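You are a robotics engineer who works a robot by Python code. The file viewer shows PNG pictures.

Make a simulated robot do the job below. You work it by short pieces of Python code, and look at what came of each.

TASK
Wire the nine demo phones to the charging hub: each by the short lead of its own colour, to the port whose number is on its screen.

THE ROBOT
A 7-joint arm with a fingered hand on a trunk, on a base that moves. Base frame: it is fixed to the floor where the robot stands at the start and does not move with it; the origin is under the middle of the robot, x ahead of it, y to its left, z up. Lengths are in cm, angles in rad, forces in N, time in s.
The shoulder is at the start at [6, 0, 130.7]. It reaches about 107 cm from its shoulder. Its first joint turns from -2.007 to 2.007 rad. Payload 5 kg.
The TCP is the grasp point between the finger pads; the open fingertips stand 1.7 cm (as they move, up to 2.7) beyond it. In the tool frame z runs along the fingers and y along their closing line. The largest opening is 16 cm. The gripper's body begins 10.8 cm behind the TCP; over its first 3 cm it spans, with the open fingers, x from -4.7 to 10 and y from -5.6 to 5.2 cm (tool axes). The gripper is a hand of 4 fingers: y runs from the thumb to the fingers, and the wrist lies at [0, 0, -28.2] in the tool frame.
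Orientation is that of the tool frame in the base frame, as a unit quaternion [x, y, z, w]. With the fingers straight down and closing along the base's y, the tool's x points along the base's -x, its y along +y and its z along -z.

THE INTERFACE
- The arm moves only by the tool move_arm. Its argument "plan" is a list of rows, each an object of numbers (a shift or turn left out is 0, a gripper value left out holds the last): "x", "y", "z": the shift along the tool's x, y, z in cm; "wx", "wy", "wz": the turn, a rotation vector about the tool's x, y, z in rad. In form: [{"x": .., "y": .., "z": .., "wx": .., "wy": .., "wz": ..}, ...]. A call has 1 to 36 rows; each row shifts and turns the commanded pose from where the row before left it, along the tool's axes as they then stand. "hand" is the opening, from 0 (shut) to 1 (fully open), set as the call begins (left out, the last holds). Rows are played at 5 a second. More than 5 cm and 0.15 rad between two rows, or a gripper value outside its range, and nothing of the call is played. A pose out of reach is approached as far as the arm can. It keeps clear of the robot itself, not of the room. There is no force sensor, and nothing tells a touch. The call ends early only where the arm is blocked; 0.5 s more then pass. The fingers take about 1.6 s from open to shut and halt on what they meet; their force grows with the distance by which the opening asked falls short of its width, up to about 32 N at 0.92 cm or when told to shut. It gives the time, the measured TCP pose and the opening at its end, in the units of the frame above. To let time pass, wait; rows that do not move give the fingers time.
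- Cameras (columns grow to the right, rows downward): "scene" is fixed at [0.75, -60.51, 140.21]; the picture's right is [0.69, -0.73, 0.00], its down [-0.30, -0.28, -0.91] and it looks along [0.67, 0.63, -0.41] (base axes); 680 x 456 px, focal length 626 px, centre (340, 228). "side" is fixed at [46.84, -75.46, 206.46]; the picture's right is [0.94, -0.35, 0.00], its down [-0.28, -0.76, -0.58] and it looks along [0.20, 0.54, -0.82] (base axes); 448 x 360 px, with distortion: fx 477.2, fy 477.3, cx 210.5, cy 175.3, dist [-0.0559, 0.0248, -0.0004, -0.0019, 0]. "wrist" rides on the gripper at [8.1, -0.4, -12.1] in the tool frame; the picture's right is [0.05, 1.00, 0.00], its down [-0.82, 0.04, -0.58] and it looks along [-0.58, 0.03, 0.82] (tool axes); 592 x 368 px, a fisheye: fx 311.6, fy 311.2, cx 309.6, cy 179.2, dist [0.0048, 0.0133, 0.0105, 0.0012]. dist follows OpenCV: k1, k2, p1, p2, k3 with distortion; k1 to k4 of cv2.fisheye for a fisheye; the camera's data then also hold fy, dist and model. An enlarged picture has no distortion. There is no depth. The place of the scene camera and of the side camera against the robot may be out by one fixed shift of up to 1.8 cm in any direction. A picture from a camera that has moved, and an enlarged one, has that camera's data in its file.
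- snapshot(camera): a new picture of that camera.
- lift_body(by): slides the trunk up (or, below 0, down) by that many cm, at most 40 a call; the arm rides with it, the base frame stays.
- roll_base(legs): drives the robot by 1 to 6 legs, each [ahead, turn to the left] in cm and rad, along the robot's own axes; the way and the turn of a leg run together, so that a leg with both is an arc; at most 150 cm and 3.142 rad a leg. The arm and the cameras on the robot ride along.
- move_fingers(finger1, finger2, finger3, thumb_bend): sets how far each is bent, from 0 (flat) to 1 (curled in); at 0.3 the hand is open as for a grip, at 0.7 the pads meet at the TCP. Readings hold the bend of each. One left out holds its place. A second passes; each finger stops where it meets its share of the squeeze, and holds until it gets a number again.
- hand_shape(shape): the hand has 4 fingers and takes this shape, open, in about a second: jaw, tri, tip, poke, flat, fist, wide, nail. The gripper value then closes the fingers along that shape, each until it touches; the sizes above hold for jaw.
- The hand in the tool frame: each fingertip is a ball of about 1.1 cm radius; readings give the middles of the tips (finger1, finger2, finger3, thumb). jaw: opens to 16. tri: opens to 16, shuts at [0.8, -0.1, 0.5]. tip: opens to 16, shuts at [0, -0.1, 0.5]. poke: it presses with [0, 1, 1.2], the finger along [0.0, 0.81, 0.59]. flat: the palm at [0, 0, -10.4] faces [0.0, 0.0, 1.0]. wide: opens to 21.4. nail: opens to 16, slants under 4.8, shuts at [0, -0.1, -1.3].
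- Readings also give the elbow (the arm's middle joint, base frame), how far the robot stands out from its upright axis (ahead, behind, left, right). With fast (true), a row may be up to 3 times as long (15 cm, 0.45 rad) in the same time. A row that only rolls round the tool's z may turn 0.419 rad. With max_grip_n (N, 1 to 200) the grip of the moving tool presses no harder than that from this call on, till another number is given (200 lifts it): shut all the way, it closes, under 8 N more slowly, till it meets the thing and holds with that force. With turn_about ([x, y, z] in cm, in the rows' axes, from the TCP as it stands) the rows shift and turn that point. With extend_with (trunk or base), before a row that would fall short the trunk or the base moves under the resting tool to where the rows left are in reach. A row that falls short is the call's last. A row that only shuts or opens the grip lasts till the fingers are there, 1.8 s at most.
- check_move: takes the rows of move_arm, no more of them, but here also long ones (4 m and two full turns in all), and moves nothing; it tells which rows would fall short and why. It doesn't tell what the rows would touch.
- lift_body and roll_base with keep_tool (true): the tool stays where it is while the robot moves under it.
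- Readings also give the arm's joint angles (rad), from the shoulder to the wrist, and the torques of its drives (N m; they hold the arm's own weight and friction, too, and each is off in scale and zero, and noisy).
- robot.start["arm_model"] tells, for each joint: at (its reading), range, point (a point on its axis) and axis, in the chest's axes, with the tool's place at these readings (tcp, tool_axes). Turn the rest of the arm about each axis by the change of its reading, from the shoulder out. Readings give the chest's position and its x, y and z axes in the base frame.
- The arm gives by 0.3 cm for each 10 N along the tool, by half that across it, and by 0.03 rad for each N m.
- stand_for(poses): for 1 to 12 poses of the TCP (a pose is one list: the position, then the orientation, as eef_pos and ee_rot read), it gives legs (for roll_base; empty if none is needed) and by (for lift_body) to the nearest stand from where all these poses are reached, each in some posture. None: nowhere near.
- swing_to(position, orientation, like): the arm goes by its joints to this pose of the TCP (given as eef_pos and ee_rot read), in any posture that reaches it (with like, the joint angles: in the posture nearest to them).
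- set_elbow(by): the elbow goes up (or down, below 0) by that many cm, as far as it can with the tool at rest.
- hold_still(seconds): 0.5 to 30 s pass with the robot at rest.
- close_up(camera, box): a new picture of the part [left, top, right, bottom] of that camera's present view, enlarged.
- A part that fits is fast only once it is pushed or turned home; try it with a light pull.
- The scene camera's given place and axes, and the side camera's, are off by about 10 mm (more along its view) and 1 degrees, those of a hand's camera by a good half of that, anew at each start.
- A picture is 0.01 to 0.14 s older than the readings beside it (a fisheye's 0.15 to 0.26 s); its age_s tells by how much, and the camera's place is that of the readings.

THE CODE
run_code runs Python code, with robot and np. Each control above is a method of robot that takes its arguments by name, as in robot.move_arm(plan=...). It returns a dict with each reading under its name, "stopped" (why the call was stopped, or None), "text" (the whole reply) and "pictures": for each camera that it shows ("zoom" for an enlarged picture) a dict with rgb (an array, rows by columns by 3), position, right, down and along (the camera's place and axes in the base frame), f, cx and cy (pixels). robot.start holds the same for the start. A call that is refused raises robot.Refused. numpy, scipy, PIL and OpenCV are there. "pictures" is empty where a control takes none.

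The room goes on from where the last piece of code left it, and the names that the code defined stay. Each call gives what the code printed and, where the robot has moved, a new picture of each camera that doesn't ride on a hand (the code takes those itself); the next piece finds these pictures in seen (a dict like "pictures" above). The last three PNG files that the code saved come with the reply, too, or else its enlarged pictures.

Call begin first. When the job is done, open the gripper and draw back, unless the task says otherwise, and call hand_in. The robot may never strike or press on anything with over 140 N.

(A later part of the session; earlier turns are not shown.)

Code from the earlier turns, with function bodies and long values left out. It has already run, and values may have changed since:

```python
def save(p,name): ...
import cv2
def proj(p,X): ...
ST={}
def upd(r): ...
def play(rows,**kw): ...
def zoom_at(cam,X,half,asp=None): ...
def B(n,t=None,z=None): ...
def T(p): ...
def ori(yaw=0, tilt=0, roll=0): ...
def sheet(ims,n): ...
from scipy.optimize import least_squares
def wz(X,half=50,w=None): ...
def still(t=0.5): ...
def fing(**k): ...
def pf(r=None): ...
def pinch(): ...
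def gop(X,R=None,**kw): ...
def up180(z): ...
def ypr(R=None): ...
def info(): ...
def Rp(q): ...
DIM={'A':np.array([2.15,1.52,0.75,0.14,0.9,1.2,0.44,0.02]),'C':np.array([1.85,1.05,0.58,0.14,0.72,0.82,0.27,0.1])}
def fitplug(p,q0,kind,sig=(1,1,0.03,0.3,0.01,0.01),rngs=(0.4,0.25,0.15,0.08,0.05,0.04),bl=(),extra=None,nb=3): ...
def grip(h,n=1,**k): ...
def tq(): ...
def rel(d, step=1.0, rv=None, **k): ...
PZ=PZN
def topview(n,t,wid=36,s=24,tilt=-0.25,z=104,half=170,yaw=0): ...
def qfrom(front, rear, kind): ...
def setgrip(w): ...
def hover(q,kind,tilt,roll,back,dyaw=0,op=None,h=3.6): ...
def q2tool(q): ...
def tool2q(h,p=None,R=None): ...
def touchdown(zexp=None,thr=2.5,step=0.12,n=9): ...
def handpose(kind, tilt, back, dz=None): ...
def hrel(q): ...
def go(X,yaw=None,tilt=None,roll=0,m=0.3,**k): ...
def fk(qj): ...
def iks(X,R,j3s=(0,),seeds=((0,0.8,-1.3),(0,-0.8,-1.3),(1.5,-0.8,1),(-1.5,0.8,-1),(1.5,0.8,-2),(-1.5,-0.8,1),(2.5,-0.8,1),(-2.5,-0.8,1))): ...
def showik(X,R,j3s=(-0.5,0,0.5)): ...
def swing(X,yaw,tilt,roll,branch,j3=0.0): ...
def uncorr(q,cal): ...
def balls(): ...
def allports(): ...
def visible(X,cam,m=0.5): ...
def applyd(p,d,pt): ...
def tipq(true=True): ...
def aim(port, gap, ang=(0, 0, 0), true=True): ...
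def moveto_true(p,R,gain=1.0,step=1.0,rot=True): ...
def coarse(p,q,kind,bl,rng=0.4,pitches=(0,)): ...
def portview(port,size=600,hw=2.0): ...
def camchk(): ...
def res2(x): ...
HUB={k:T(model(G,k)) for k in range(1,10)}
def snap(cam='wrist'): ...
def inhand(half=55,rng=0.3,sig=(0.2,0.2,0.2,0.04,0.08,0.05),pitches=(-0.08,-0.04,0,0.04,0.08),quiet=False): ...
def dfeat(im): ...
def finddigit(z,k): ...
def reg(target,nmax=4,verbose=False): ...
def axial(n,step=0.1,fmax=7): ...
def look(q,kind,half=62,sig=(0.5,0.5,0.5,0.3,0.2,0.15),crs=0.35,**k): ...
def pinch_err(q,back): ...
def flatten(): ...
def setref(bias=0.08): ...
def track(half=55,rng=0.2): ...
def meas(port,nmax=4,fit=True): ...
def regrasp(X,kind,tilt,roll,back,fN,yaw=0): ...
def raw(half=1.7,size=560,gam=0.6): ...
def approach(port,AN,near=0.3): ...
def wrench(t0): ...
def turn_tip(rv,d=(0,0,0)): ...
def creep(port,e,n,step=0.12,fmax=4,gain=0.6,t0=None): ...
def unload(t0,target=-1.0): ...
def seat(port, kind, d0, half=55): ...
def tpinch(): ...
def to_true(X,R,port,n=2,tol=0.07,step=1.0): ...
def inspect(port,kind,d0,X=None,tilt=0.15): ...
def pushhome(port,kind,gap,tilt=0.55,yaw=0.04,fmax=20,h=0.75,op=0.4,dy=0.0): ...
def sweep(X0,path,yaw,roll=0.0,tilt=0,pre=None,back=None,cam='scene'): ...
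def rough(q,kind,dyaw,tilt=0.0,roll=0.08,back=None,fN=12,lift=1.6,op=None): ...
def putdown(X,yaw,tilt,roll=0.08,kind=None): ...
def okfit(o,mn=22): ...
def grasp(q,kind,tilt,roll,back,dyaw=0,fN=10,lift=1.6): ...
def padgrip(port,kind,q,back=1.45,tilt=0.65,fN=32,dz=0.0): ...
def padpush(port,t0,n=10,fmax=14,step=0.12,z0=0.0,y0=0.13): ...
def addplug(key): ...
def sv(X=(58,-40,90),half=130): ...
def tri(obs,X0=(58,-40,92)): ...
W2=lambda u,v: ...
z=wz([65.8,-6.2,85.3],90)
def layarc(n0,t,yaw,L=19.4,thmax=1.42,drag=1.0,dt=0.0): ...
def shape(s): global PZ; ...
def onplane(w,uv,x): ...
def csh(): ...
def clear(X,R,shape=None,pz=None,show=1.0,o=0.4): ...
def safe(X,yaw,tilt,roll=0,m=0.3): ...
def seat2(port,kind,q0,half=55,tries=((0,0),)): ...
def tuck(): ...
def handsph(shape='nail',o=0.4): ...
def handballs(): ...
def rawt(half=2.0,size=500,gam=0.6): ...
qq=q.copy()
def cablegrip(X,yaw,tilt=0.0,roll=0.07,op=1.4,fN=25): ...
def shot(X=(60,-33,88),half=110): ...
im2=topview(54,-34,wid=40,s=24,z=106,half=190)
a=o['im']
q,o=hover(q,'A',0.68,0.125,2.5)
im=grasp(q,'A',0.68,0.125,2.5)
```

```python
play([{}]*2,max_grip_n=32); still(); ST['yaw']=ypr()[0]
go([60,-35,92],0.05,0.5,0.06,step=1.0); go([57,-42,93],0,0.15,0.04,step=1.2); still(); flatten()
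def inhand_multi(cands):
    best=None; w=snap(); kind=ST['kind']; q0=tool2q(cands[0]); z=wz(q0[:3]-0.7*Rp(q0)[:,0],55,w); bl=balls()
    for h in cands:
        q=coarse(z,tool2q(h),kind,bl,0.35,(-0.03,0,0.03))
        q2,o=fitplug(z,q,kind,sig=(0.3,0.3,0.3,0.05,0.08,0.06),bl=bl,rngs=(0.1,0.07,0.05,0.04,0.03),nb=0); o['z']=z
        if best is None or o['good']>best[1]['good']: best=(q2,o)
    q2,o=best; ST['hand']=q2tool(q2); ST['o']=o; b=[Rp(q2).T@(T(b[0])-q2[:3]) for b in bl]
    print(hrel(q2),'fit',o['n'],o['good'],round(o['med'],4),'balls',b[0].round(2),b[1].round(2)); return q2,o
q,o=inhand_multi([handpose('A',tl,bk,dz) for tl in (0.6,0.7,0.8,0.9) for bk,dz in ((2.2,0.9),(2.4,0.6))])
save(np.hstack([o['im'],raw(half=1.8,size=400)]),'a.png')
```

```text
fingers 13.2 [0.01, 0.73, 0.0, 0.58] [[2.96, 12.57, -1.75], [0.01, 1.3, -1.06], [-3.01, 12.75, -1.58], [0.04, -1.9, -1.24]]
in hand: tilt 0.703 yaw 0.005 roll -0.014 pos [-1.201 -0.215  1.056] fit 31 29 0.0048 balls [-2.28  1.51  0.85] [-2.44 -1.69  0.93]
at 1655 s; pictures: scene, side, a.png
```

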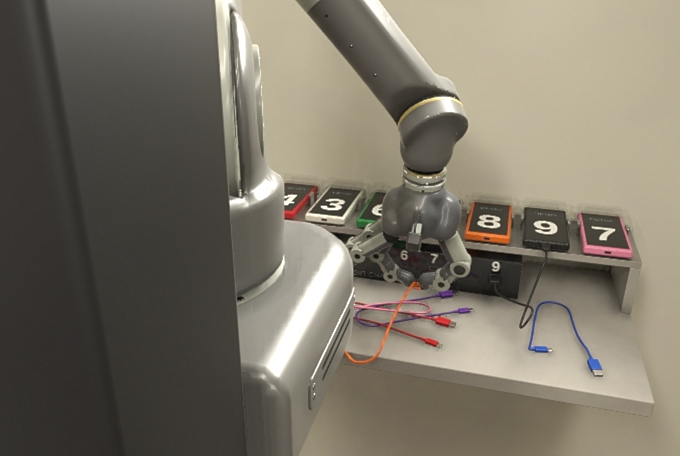

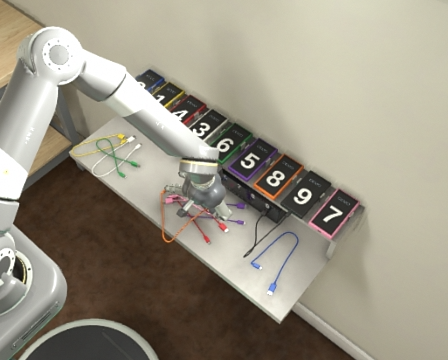

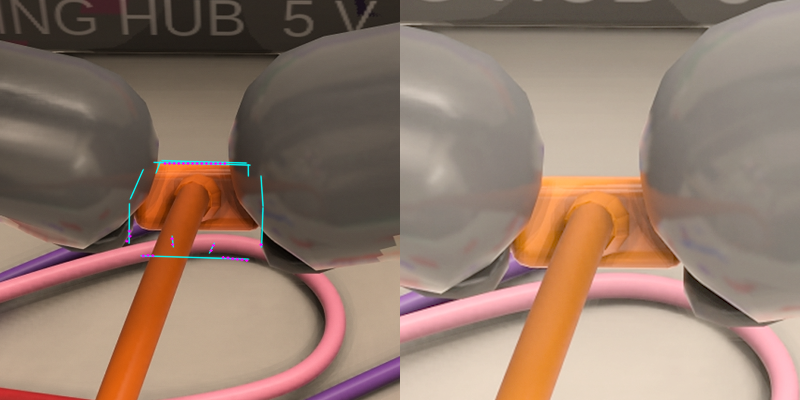

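```python
q,o=inhand_multi([handpose('A',tl,bk,dz) for tl in (0.94,0.98) for bk,dz in ((2.2,0.3),(2.4,0.3),(2.6,0.3))]); a=o['im']
go([56,-42,94],-1.25,0.5,0.0,step=1,astep=0.08); still(); snap(); qq=tool2q(ST['hand']); print(qq)
z=zoom_at('scene',B(qq[:3]),28); im=z['rgb'].copy(); d=DIM['A']
pts=np.array([[0,0,.375],[-2.15,0,.375],[-2.15,0,-.375],[0,0,-.375],[0,0,-.22],[.9,0,-.22],[.9,0,.22],[0,0,.22]])
for sy in (-0.76,0.76):
    P=pts+[0,sy,0]; P[4:,1]*=0.79; c=proj(z,np.array([B(qq[:3]+Rp(qq)@p) for p in P])); cv2.polylines(im,[np.round(c).astype(np.int32)],True,(0,255,255),1)
save(a,'a.png'); save(im,'b.png')
```

```text
in hand: tilt 0.912 yaw 0.011 roll -0.034 pos [-1.079 -0.196  1.049] fit 25 25 0.0005 balls [-2.32  1.5   0.48] [-2.51 -1.69  0.46]
Traceback (most recent call last):
  File "code159", line 2, in <module>
    go([56,-42,94],-1.25,0.5,0.0,step=1,astep=0.08); still(); snap(); qq=tool2q(ST['hand']); print(qq)
    ~~^^^^^^^^^^^^^^^^^^^^^^^^^^^^^^^^^^^^^^^^^^^^^
  File "code44", line 9, in go
    if m is not None: safe(X,yaw,tilt,roll,m)
                      ~~~~^^^^^^^^^^^^^^^^^^^
  File "code147", line 15, in safe
    if c: raise RuntimeError('path blocked %s at %.1f'%(c,s))
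          ^^^^^^^^^^^^^^^^^^^^^^^^^^^^^^^^^^^^^^^^^^^^^^^^^^^
RuntimeError: path blocked [('f3', 'phones', -0.04)] at 0.8
at 1655 s; pictures: 4223_zoom.png
```

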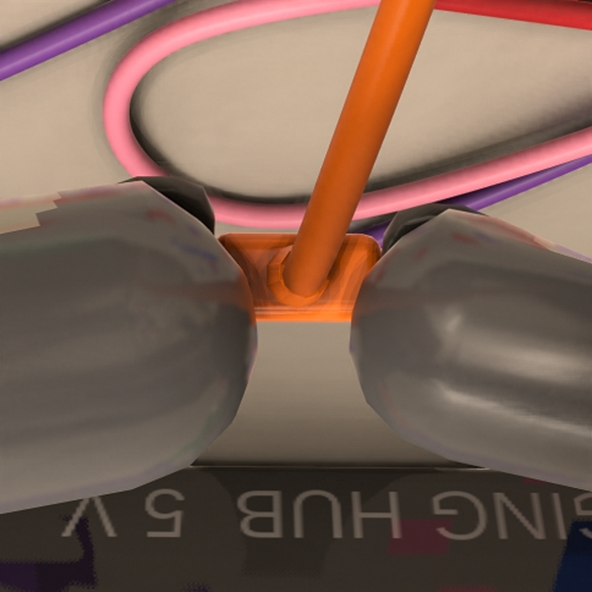

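```python
go([53.5,-42,93],-1.25,0.6,0.0,step=1,astep=0.08); still(); snap(); qq=tool2q(ST['hand']); print(qq)
z=zoom_at('scene',B(qq[:3]),40); im=z['rgb'].copy(); d=DIM['A']
pts=np.array([[0,0,.375],[-2.15,0,.375],[-2.15,0,-.375],[0,0,-.375],[0,0,-.22],[.9,0,-.22],[.9,0,.22],[0,0,.22]])
for sy in (-0.76,0.76):
    P=pts+[0,sy,0]; P[4:,1]*=0.79; c=proj(z,np.array([B(qq[:3]+Rp(qq)@p) for p in P])); cv2.polylines(im,[np.round(c).astype(np.int32)],True,(0,255,255),1)
for b,r in balls():
    c=proj(z,b)[0]; cv2.circle(im,tuple(np.round(c).astype(int)),int(r*z['f']/np.linalg.norm(b-z['position'])),(255,0,255),1)
save(a,'a.png'); save(im,'b.png')
```

```text
[ 54.443 -43.81   91.483  -1.24   -0.312  -0.03 ]
at 1660 s; pictures: scene, side, a.png, b.png
```

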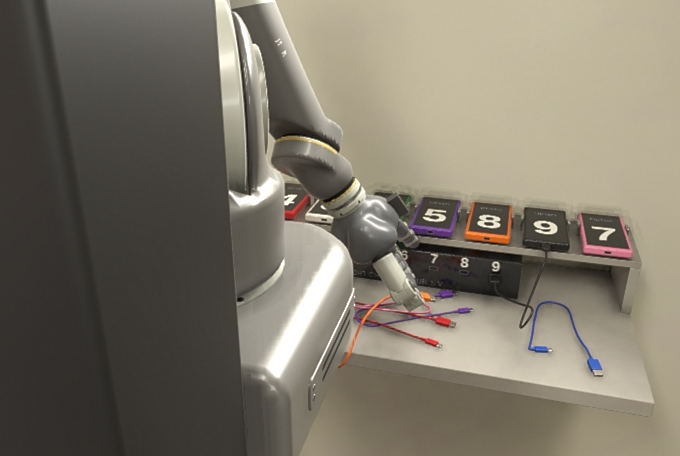

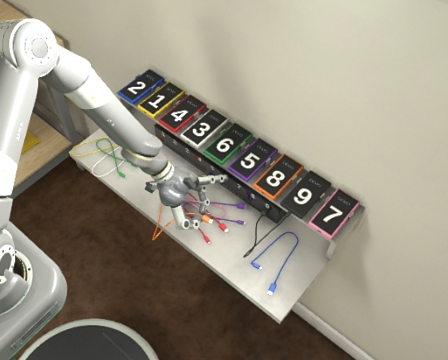

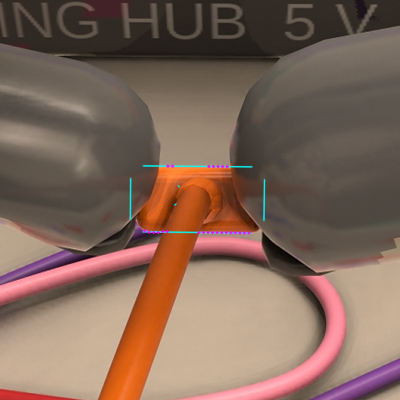

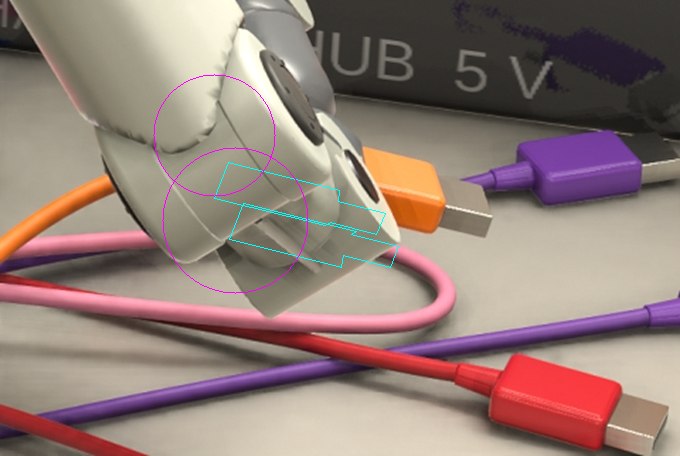

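```python
go([54,-38,98],-0.2,0.6,0.05,step=1.2); go([57,-27,101],0,0.5,0.05,step=1.0); go([60.5,-18,96],0,0.5,0.1,step=1.0); go([61.8,-17,90],0,0.55,0.1,step=1.0); still(); save(sv((56,-22,86),80),'b.png')
go([61.8,-17,88],0,0.55,0.1,step=0.7,m=None); still(); touchdown(thr=2); grip(2.6/16,max_grip_n=200); still(); rel([0,0,1],0.5); rel([-2,0,6],2); go([54,-24,104],0,0,0); setgrip(14)
im2=topview(54,-24,wid=40,s=24,z=106,half=190); save(im2,'a.png')
```

```text
touch [ 61.659 -17.07   86.804] [0.222 0.444 1.095]
at 1691 s; pictures: scene, side, b.png, a.png
```

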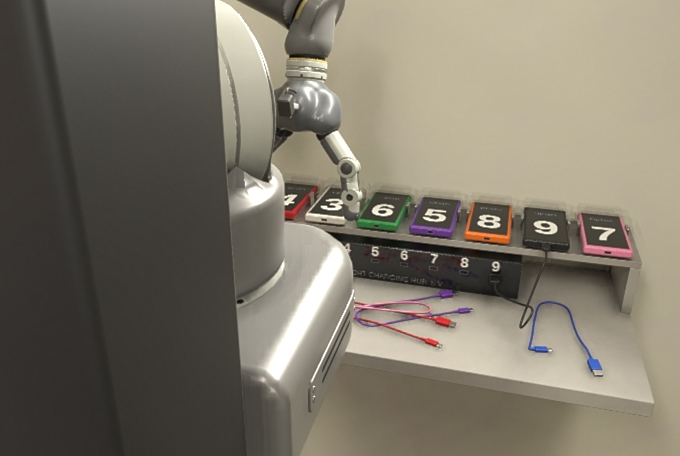

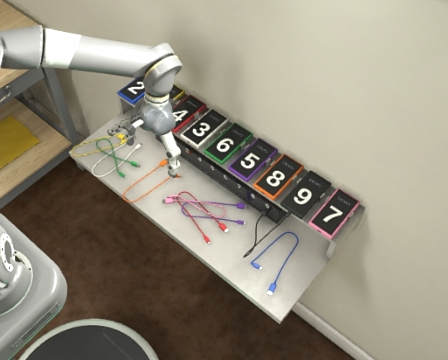

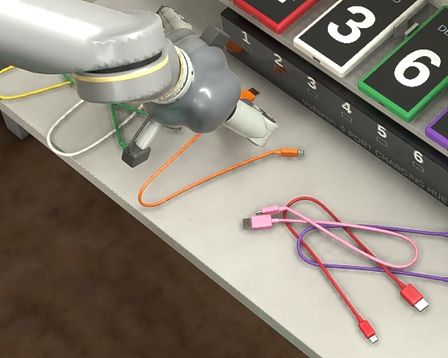

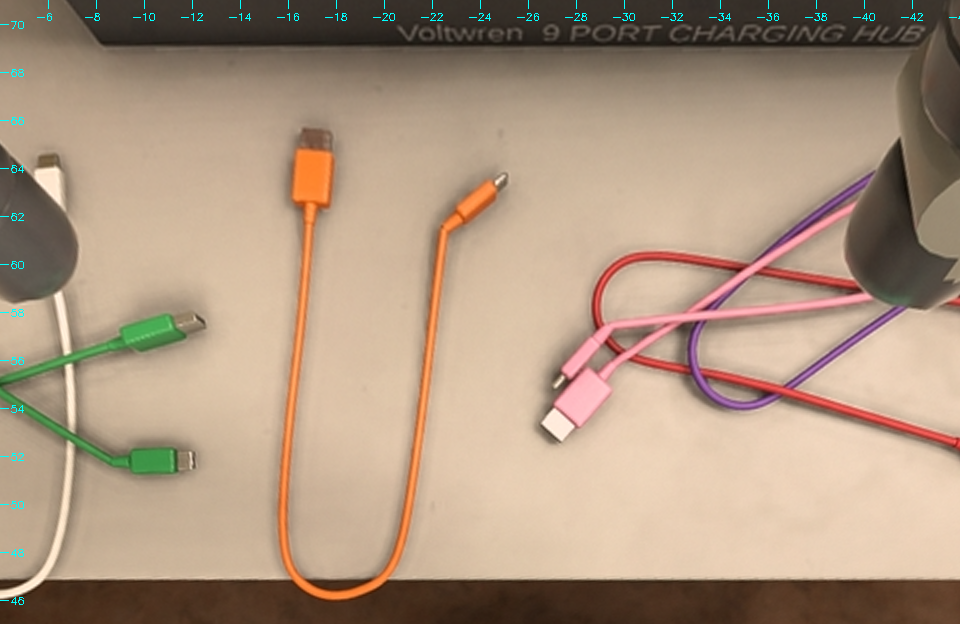

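```python
q=qfrom((317,128),(311,206),'A'); print(q); ST['yaw']=0
setgrip(2.2); go([56,-17,98],0,0.68,0.1)
q,o=hover(q,'A',0.68,0.125,2.4); okfit(o)
im=grasp(q,'A',0.68,0.125,2.4); play([{}]*2,max_grip_n=32); still(); q,o=inhand(); save(np.hstack([im,o['im']]),'a.png'); info()
```

```text
[ 64.665 -17.131  85.475  -0.077  -0.03    0.   ]
clearance [('f1', 'table', 0.06)]
plug [ 64.57 -17.19  85.45  -0.09  -0.    -0.  ] fit 77/82 balls [-2.27  2.17  3.59] [-2.43 -2.3   3.14]
plug [ 64.64 -17.17  85.3   -0.09  -0.    -0.  ] fit 70/74 balls [-2.25  2.26  1.65] [-2.45 -2.21  1.24]
touch [ 62.184 -16.853  86.574] [-0.457 -0.815  4.188]
plug [ 64.78 -17.24  85.24  -0.1    0.    -0.  ] fit 54/57 balls [-2.38  2.23  1.38] [-2.56 -2.24  0.98]
nail 0.49 [0.22, 0.73, 0.22, 0.58] [[3.01, 10.14, 0.13], [0.03, 1.3, -1.12], [-2.95, 10.09, 0.21], [0.08, -1.72, -1.3]]
in hand: tilt 0.639 yaw 0.000 roll -0.058 pos [-1.179 -0.285  1.141] fit 46 45 0.0027 balls [-2.32  1.52  1.18] [-2.47 -1.5   1.12]
in hand: tilt 0.637 yaw 0.002 roll -0.035 pos [-1.167 -0.273  1.124] fit 46 43 0.0025 balls [-2.29  1.54  1.15] [-2.45 -1.48  1.16]
pinch [ 62.158 -16.764  87.989] yaw,tilt,roll [-0.088  0.685  0.122] j [-1.227, 1.529, -0.953, 1.984, -0.269, -0.801, 0.518] t 1708.9
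at 1709 s; pictures: scene, side, a.png
```

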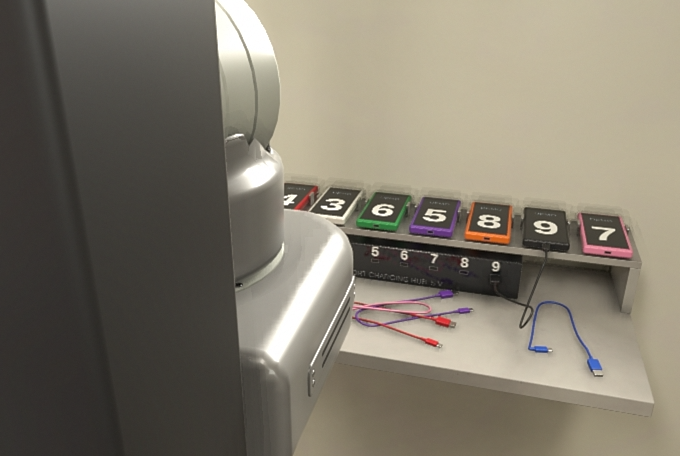

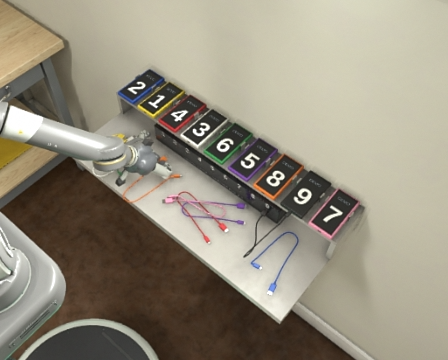

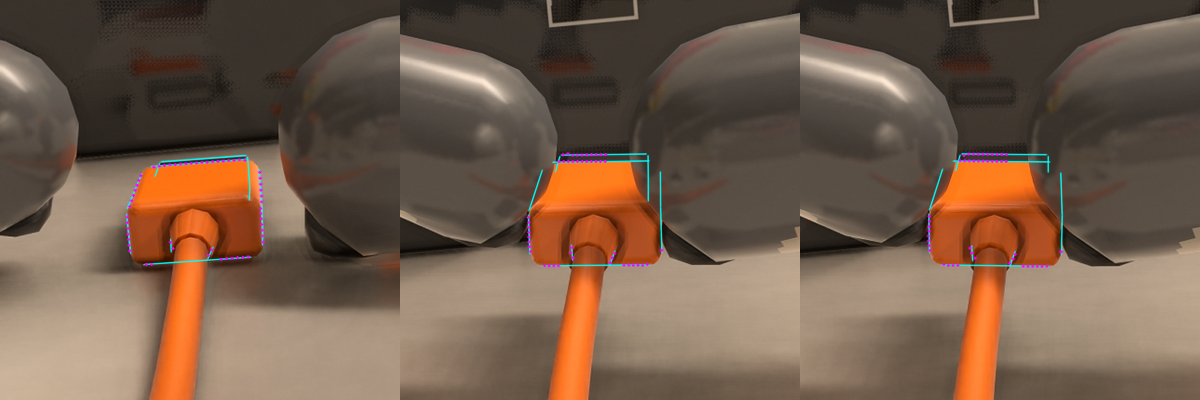

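```python
ST['yaw']=ypr()[0]
go([60,-19,97],0,0.5,0.05,step=1.2); go([59,-21,110],0,0.2,0,step=1.5); go([58,-23,122],0,0.0,0,step=1.5); upd(robot.set_elbow(by=30)); go([53,-35,122],0,0,0,step=1.2); still(2); flatten(); q,o=inhand()
w=snap(); z=wz([51,-35,90],45,w); save(np.hstack([cv2.resize(up180(w),(644,400)),cv2.resize(up180(z),(400,400)),o['im']]),'a.png'); info()
```

```text
fingers 13.23 [0.0, 0.73, 0.0, 0.59] [[2.99, 12.64, -1.61], [0.02, 1.21, -1.12], [-2.94, 12.69, -1.61], [0.08, -1.72, -1.3]]
in hand: tilt 0.584 yaw -0.014 roll -0.016 pos [-1.253 -0.303  1.151] fit 45 42 0.0021 balls [-2.34  1.46  1.22] [-2.44 -1.47  1.29]
pinch [ 52.907 -35.025 122.117] yaw,tilt,roll [-0.004  0.002  0.001] j [-0.503, 0.316, -0.656, 1.89, -2.592, -1.182, 1.663] t 1723.8
at 1724 s; pictures: scene, side, a.png
```

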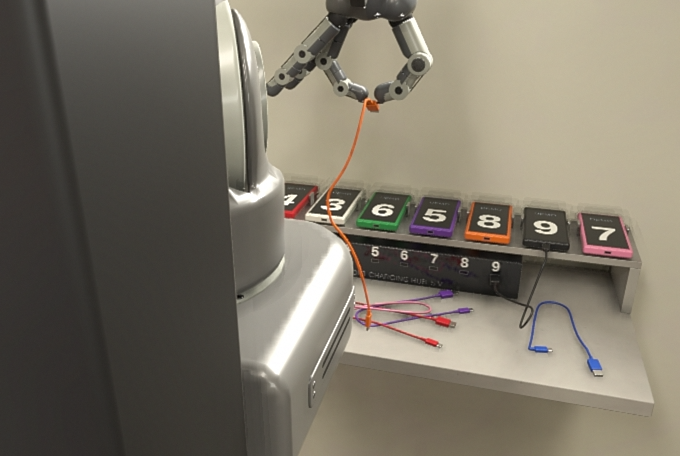

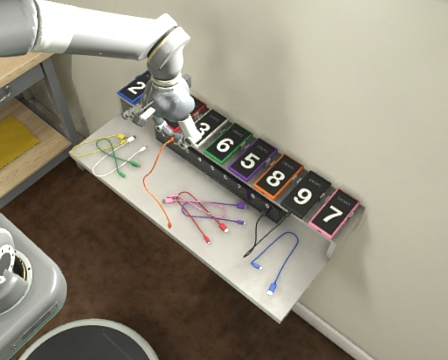

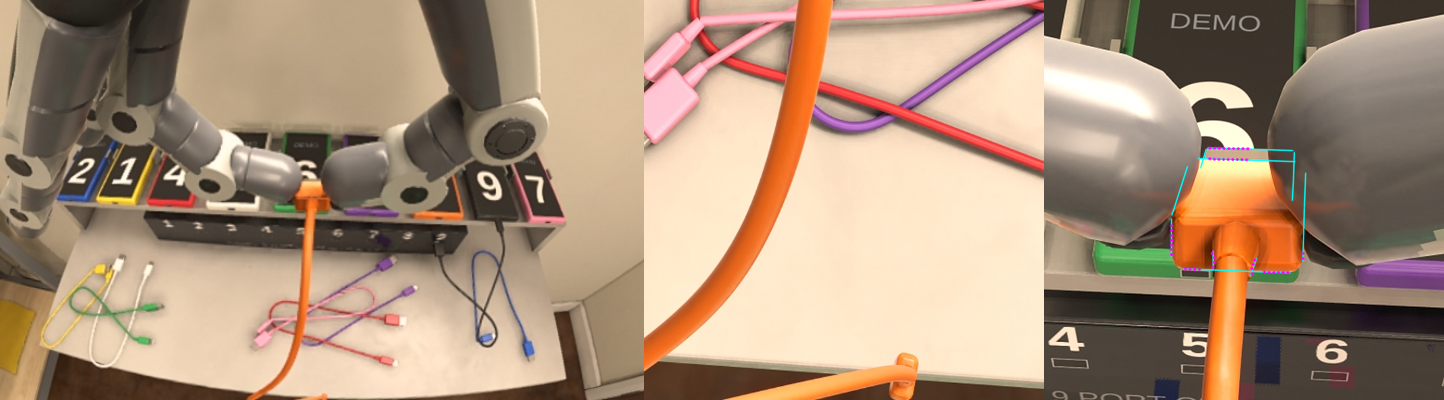

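```python
def hangpos(col_test=None):
    pass
H,Wd=z['rgb'].shape[:2]; u=(906-644)/400*Wd; v=376/400*H
Xc,r=tri([(z,(Wd-u,H-v)),(seen['scene'],(369,318)),(seen['side'],(170,224))]); print(Xc,r)
# ray of the wrist camera at that height
f=least_squares(lambda a:proj(z,B([a[0],a[1],Xc[2]]))[0]-np.array([Wd-u,H-v]),[50,-35]); print(f.x)
off=np.r_[f.x,Xc[2]-1.7]-pinch(); print('tip offset',off)
tgt=np.array([50.3,-29.5]); P=np.r_[tgt-off[:2],85.1-off[2]]; print(P)
ims=[]
def shot(): still(); ims.append(zoom_at('side',B([52,-37,87]),60)['rgb'])
go(P+[0,0,2.5],0,0,0,step=0.8); still(2); shot(); go(P+[0,-1,-0.5],0,0,0,step=0.5); shot(); go(P+[0,-5,-3],0,0,0,step=0.6); shot(); go(P+[0,-13,-7],0,0,0,step=0.8); shot()
save(sheet(ims,2),'a.png'); info()
```

```text
[ 46.1 -37.   92.4] 7.3
[ 46.126 -36.991]
tip offset [ -6.781  -1.966 -31.417]
[ 57.081 -27.534 116.517]
pinch [ 57.047 -40.492 109.27 ] yaw,tilt,roll [-0.003 -0.001 -0.004] j [-0.284, 0.614, -0.56, 1.838, -2.457, -0.948, 1.347] t 1739.4
at 1740 s; pictures: scene, side, a.png
```

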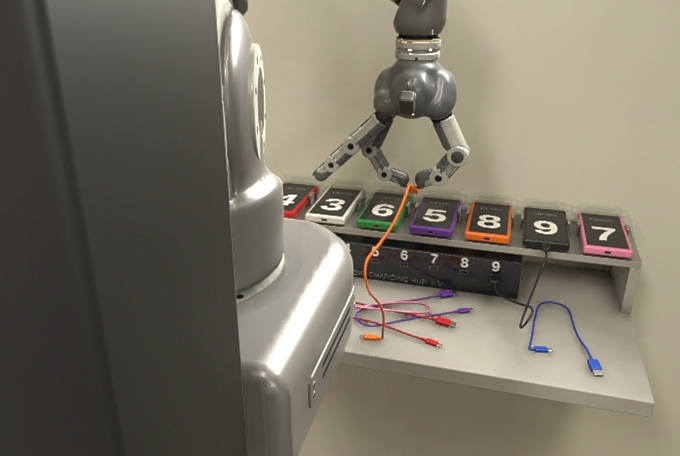

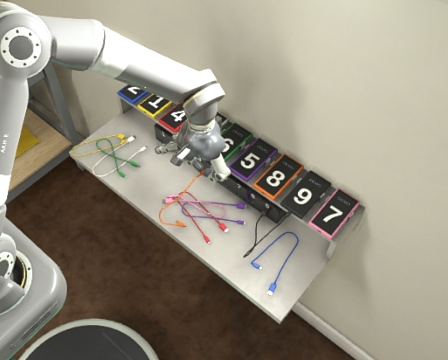

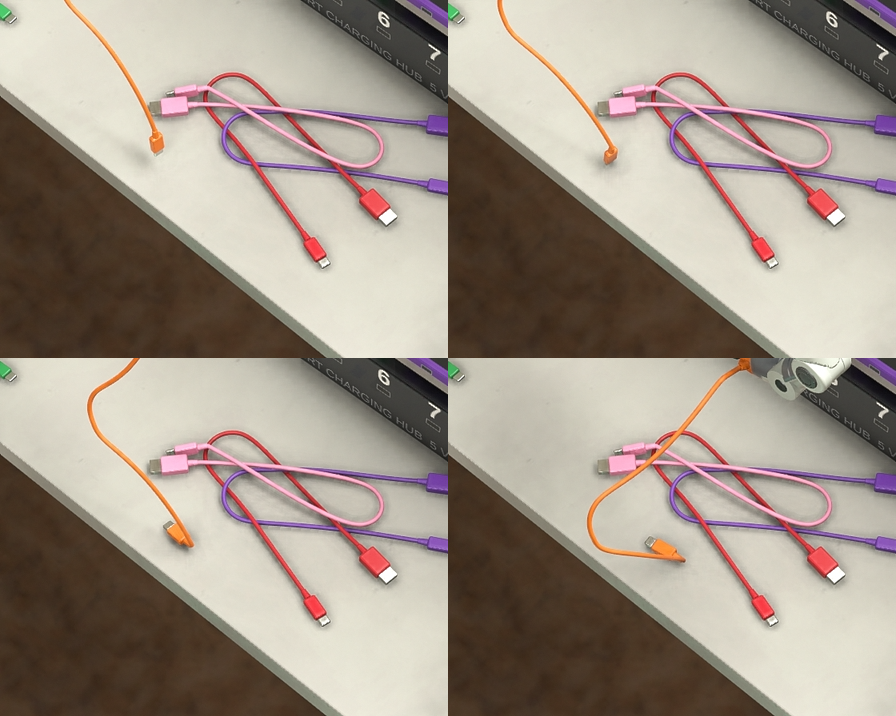

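```python
ims=[]
def shot(): still(); ims.append(zoom_at('scene',B([55,-44,91]),110)['rgb'])
go([54,-52,104],0,0.1,0,step=0.8); shot(); go([54,-55,98],0,0.3,0,step=0.8); shot(); go([58,-50,94],0,0.3,0.03,step=0.8); shot(); q,o=inhand(); q,o=inhand(); ims.append(cv2.resize(np.hstack([o['im'],raw(size=400)]),(680,456)))
save(sheet(ims,2),'a.png'); info()
```

```text
in hand: tilt 0.569 yaw -0.004 roll -0.028 pos [-1.307 -0.279  1.172] fit 44 42 0.0014 balls [-2.36  1.44  1.26] [-2.49 -1.49  1.29]
in hand: tilt 0.568 yaw -0.009 roll -0.031 pos [-1.329 -0.287  1.203] fit 45 45 0.0019 balls [-2.4   1.44  1.28] [-2.52 -1.5   1.31]
pinch [ 57.844 -50.13   94.147] yaw,tilt,roll [-0.001  0.306  0.033] j [0.358, 0.81, -0.04, 1.95, -2.084, -0.227, 0.302] t 1752.7
at 1753 s; pictures: scene, side, a.png
```

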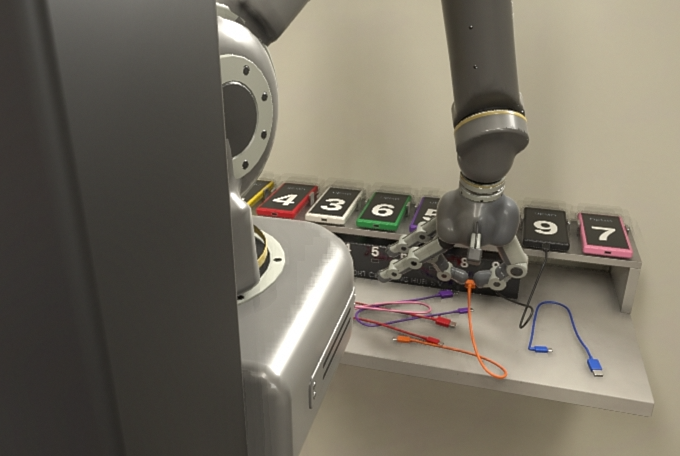

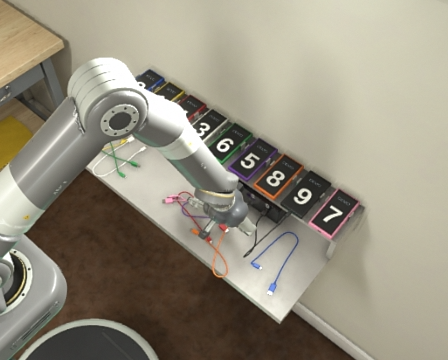

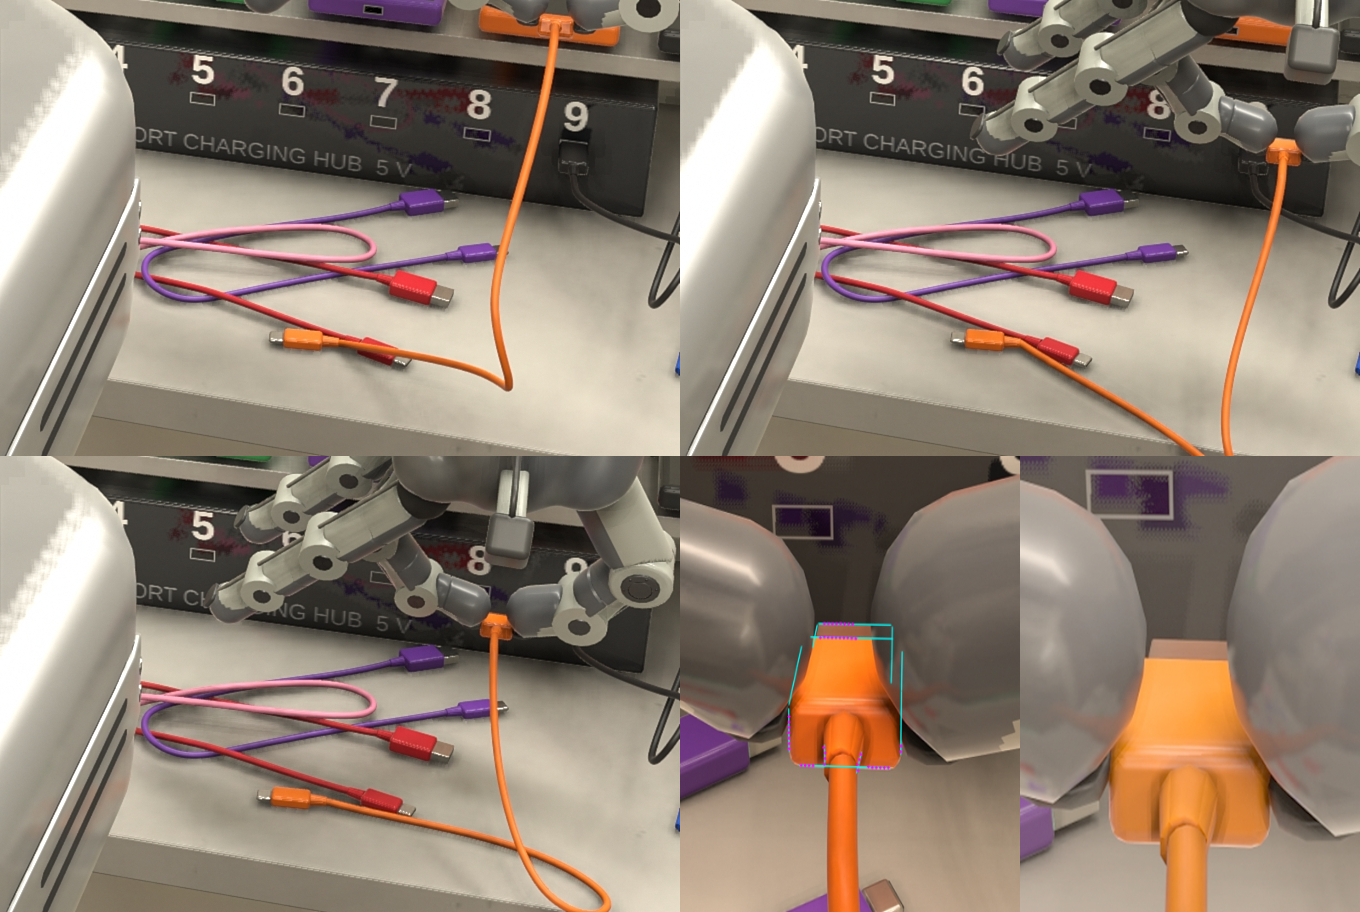

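```python
setref(-0.03); port=HUB[8]; AN=(0.035,0.0,0.025)
for g in (0,-0.45):
    p,R=aim(port,g,ang=AN); print(g,ypr(R),clear(T(p+R@PZ),R,o=0.1,show=0.8))
p,R=aim(port,3.0,ang=AN); gop(T(p+R@PZ),R,step=1.5); still()
e=approach(port,AN); a=portview(port,size=280,hw=1.8)
e,ims=creep(port,e,10,step=0.15,fmax=9.5)
save(sheet([a]+ims,4),'a.png')
```

```text
0 [0.044 0.568 0.056] [('th', 'A9', 0.14), ('f3', 'hub', 0.5)]
-0.45 [0.044 0.568 0.056] [('th', 'A9', 0.03), ('f3', 'hub', 0.12), ('f3', 'shelf', 0.54)]
tip [-2.94 -0.05 -0.22] ang [ 0.04 -0.    0.02] | out 1.88 tilt 0.568 fit 0/0 reg 4 0.003
hand [0.044 0.568 0.056] [('th', 'A9', 0.59)]
tip [-0.78  0.08  0.05] ang [0.03 0.   0.02] | out 1.88 tilt 0.568 fit 0/0 reg 4 0.003
tip [-0.34 -0.01 -0.07] ang [0.03 0.   0.02] | out 1.88 tilt 0.568 fit 0/0 reg 4 0.002
F [-1.7  0.4  2.1] Mz -0.11 tip [-0.17  0.01  0.08] ang [0.03 0.   0.02] | out 1.88 tilt 0.568 fit 0/0 reg 4 0.002
F [-0.8  0.5  1.1] Mz -0.11 tip [0.   0.05 0.01] ang [0.03 0.   0.02] | out 1.88 tilt 0.568 fit 0/0 reg 4 0.002
F [-3.5  1.9  0.6] Mz -0.19 tip [0.06 0.01 0.02] ang [0.03 0.   0.02] | out 1.88 tilt 0.568 fit 0/0 reg 4 0.002
F [-5.8  1.6  0.2] Mz -0.17 tip [ 0.1  -0.02  0.04] ang [0.03 0.   0.02] | out 1.88 tilt 0.568 fit 0/0 reg 4 0.002
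F [-6.4  1.1 -0.2] Mz -0.11 tip [ 0.2  -0.03  0.05] ang [0.03 0.   0.02] | out 1.88 tilt 0.568 fit 0/0 reg 4 0.004
F [-2.9  0.8 -0.5] Mz -0.13 tip [ 0.56 -0.01 -0.02] ang [0.03 0.   0.02] | out 1.88 tilt 0.568 fit 0/0 reg 4 0.005
F [-5.9  0.6  0. ] Mz -0.16 tip [ 0.59  0.   -0.02] ang [0.03 0.   0.02] | out 1.88 tilt 0.568 fit 0/0 reg 4 0.004
F [-8.7  1.2 -0.6] Mz -0.05 tip [ 0.61 -0.01 -0.03] ang [0.04 0.   0.02] | out 1.88 tilt 0.568 fit 0/0 reg 4 0.009
F [-5.5  2.2  0.9] Mz -0.25 tip [ 0.95 -0.01  0.06] ang [0.04 0.   0.03] | out 1.88 tilt 0.568 fit 0/0 reg 4 0.009
F [-6.8  2.5  0.3] Mz -0.09 tip [ 0.97 -0.02  0.06] ang [0.04 0.   0.03] | out 1.88 tilt 0.568 fit 0/0 reg 4 0.009
at 1767 s; pictures: scene, side, a.png
```

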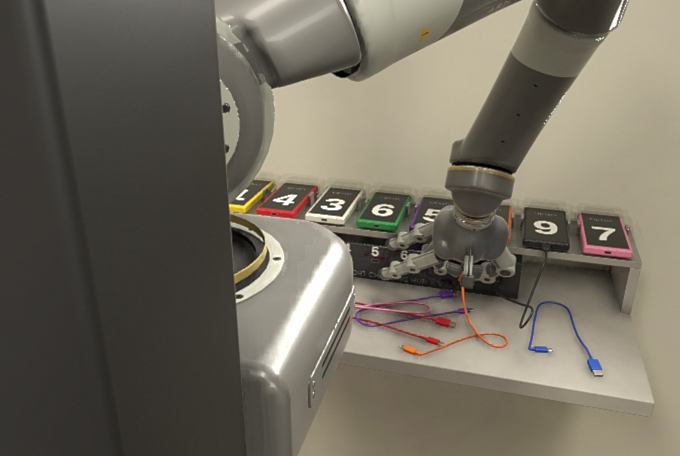

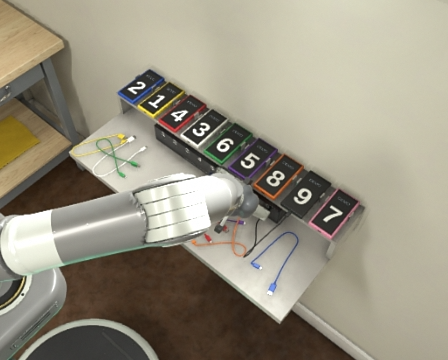

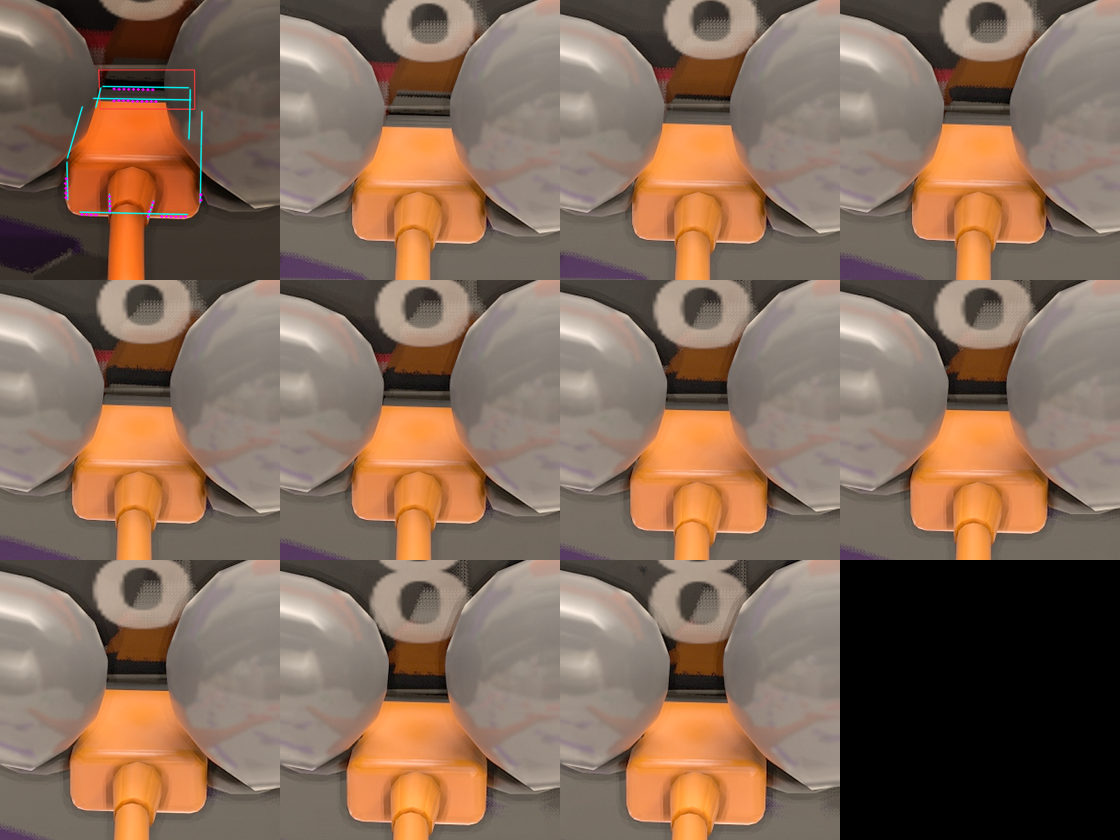

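```python
pf(); q,o=seat(port,'A',0.3); print([ (Rp(q).T@(T(b[0]+ST['d'][:3])-q[:3])).round(2) for b in balls()], wrench(ST['t0']).round(1))
save(np.hstack([cv2.resize(o['im'],(600,600)),raw(half=1.0,size=600,gam=0.45)]),'a.png')
```

```text
fingers 13.18 [0.0, 0.74, 0.0, 0.59] [[2.99, 12.64, -1.61], [0.06, 1.17, -1.05], [-3.07, 12.56, -1.49], [0.02, -1.64, -1.28]]
gap to face 0.71 (in 0.19) ang [0.03 0.01 0.02] fit 38/39
[array([-1.6 ,  1.31,  1.27]), array([-1.64, -1.51,  1.37])] [-6.8  2.5  0.3 -0.1 -0.5 -0.1]
at 1767 s; pictures: a.png
```

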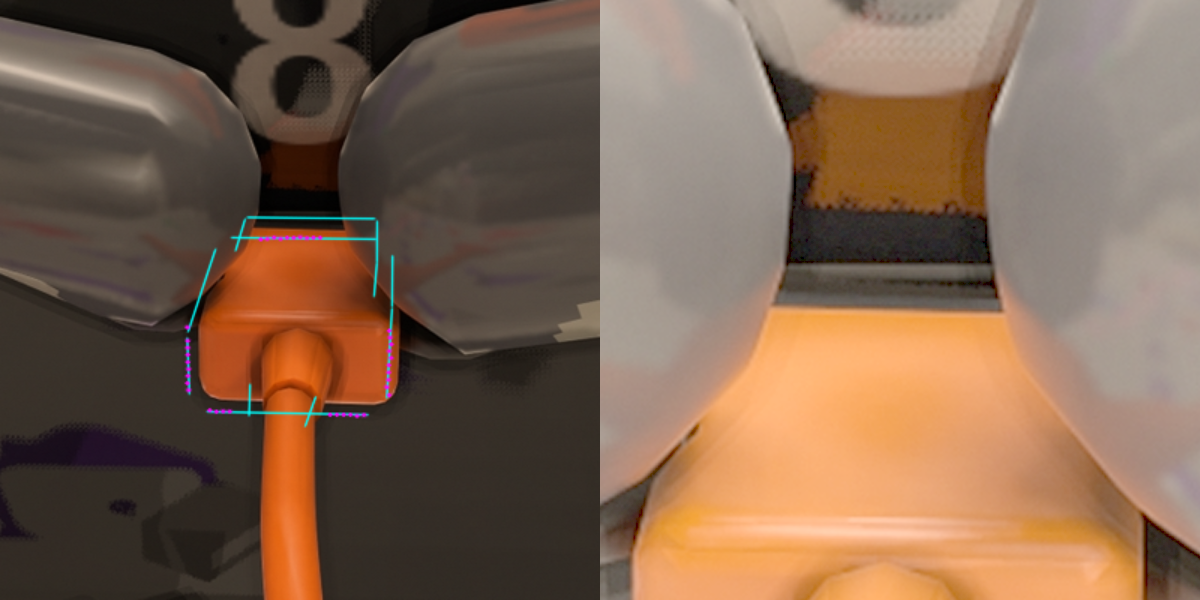

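```python
unload(ST['t0']); grip(2.0/16,max_grip_n=200); still(); rel([-0.3,0,1.2],0.5); rel([-1.5,0,1.2],0.8); still()
q0=np.r_[port+[-0.55,0,0],0,0.03,0]; q,o=seat2(port,'A',q0,tries=((0,0),(0,0.08),(0.06,0),(-0.06,0))); reg(port,verbose=True)
save(np.hstack([o['im'],raw(half=2.5,size=400)]),'a.png')
```

```text
unloaded [ 0.1 -1.3  0.8  0.  -0.5 -0.1]
q [ 68.68 -48.55  88.99  -0.01   0.11   0.01] tip [ 0.35 -0.03  0.2 ] fit 95/99
reg [('d', 8), 7, 'orange', 'purple'] d [0.014 0.036 0.004] [ 0.03  -0.009  0.012] rms 0.0018595263575721464
at 1774 s; pictures: scene, side, a.png
```

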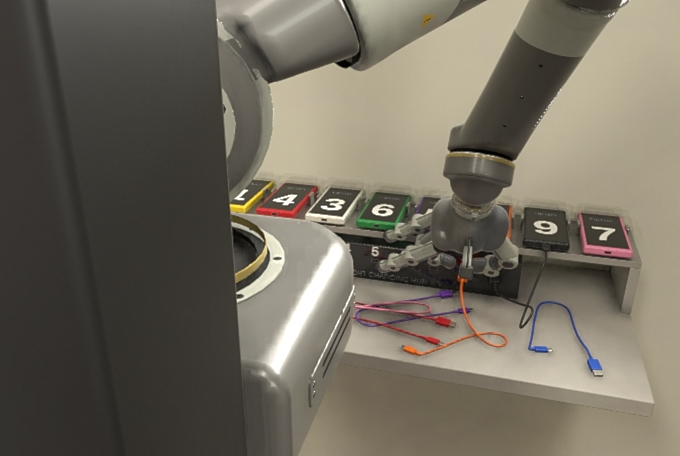

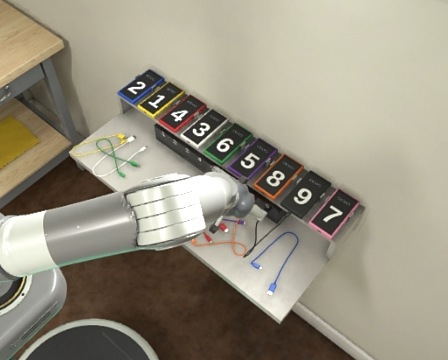

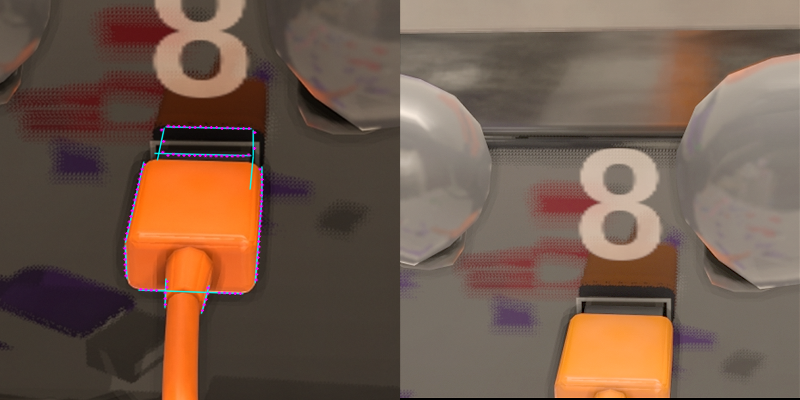

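```python
def seat(port,kind,d0,half=55):
    d=DIM[kind]; q=np.r_[port+[d0-d[4],0,0],0,0,0]; reg(port); z=applyd(wz(q[:3]-[0.7,0,0],half),ST['d'],ST['p']); bl=[(b[0]+ST['d'][:3],b[1]) for b in balls()]
    best=None
    for dd,dy,dp in ((0,0,0),(-0.2,0,0),(0.2,0,0),(0,0,0.07),(0,0.06,0.03),(0,-0.06,0.03),(-0.15,0,0.12)):
        q1=q.copy(); q1[3]=dy; q1[4]=dp; q1[:3]=port-Rp(q1)[:,0]*(d[4]-d0-dd)
        q2,o=fitplug(z,q1,kind,sig=(0.3,0.08,0.08,0.06,0.06,0.05),bl=bl,rngs=(0.1,0.06,0.04,0.03),nb=9,extra=lambda x:((x[:3]+Rp(x)[:,0]*(port[0]-x[0]))-port)[1:]/0.03*0.02)
        if best is None or o['good']>best[1]['good']: best=(q2,o)
    q2,o=best; print('gap to face %.2f (in %.2f)'%(port[0]-q2[0],q2[0]+d[4]-port[0]),'ang',q2[3:].round(2),'fit %d/%d'%(o['good'],o['n'])); return q2,o
def relb(q): return [(Rp(q).T@(T(b[0]+ST['d'][:3])-q[:3])).round(2) for b in balls()]
def totip(X):
    go(X,0,0.45,0,step=2.5); shape('tip'); setgrip(2.8); tuck(); still(); play([{}],max_grip_n=10)
def padplace(port,kind,d0,back,tilt=0.6,b0=0.64):
    R=ori(0.02,tilt,0.03); fing(finger2=b0,thumb_bend=b0)
    go(port+[-5.5,0.3,4],0.02,tilt,0.03,step=2); go(port+[-3.6,0.2,2.0],0.02,tilt,0.03,step=1.2,m=0.1); still(); q,o=seat(port,kind,d0); okfit(o)
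    X=q[:3]-back*Rp(q)[:,0]+[0,0.03,0]; print(clear(X,R,o=0.8,show=0.5))
    to_true(X,R,port,n=4,tol=0.06,step=0.6); q,o2=seat(port,kind,port[0]*0+q[0]+DIM[kind][4]-port[0]); print('at',(tpinch()-X).round(2),relb(q)); return q,np.hstack([o['im'],o2['im']])
ST['yaw']=0; rel([-2,0,2],1); totip([56,-45,104]); q,im=padplace(port,'A',0.35,1.7); save(im,'a.png'); pf()
```

```text
tip 15.95 [0.01, 0.3, 0.01, 0.3] [[3.06, 12.55, -1.45], [-0.02, 9.0, 0.68], [-2.96, 12.53, -1.46], [-0.02, -9.31, 0.39]]
fingers 13.92 [0.01, 0.64, 0.85, 0.63] [[3.05, 12.37, -1.38], [-0.02, 2.44, 0.57], [-3.06, -2.26, -1.79], [-0.04, -2.58, 0.35]]
gap to face 0.59 (in 0.31) ang [-0.01  0.05  0.01] fit 65/65
[('th', 'A9', 0.07)]
gap to face 0.61 (in 0.29) ang [-0.01  0.05  0.02] fit 69/69
at [0.02 0.02 0.04] [array([-1.71,  2.43,  0.05]), array([-1.59, -2.39,  0.1 ])]
fingers 14.01 [0.0, 0.64, 1.0, 0.64] [[3.0, 12.57, -1.61], [0.0, 2.28, 0.53], [-2.94, -2.4, -5.21], [-0.05, -2.54, 0.44]]
at 1797 s; pictures: scene, side, a.png
```

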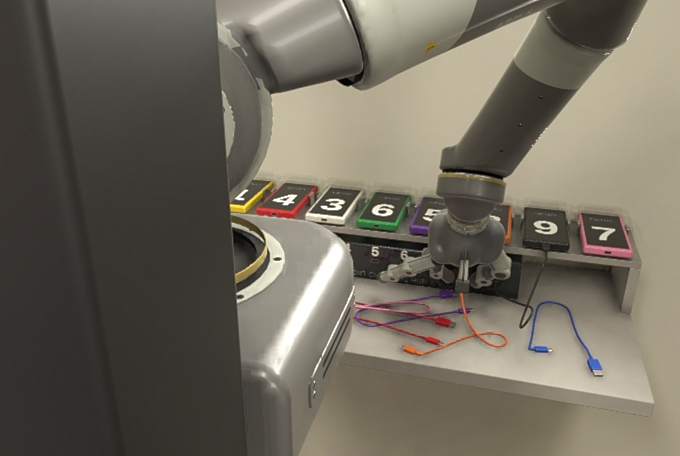

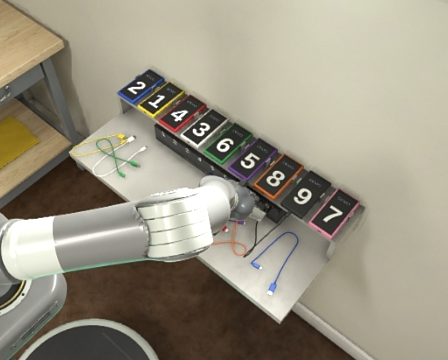

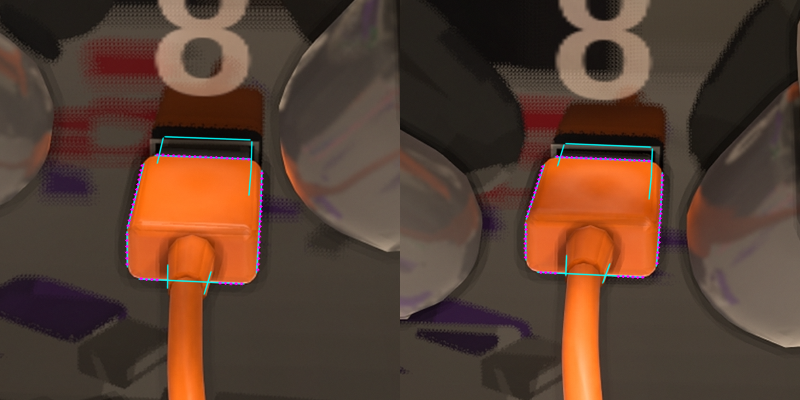

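```python
def padclose(port,kind,q):
    b=relb(q); gl=b[0][1]-1.12; gr=-b[1][1]-1.28; rel([0,-(gl-gr)/2,-(b[0][2]+b[1][2])/2]); still(); t0=tq(); ST['t0']=t0
    for v in ((0.652,0.664,0.70) if kind=='A' else (0.662,0.676,0.71)): fing(finger2=v,thumb_bend=v)
    pf(); a=rawt(1.8,350); play([{}]*2,max_grip_n=28); fing(finger2=0.72,thumb_bend=0.72); still(); pf(); reg(port,nmax=4); print('F',wrench(t0).round(1),(tpinch()-port).round(2)); return [a,rawt(1.8,350)]
ims=padclose(port,'A',q); save(np.hstack(ims),'a.png')
```

```text
fingers 12.96 [0.0, 0.64, 1.0, 0.7] [[3.0, 12.57, -1.61], [-0.02, 2.07, 0.9], [-2.94, -2.4, -5.21], [-0.03, -1.29, 0.46]]
fingers 12.51 [0.0, 0.63, 1.0, 0.72] [[3.0, 12.57, -1.61], [-0.01, 2.35, 0.87], [-2.94, -2.4, -5.21], [-0.02, -0.88, 0.22]]
F [ 1.6 -4.9  0.  -0.2 -0.1 -0.2] [-2.25 -0.44 -0.1 ]
at 1804 s; pictures: scene, side, a.png
```

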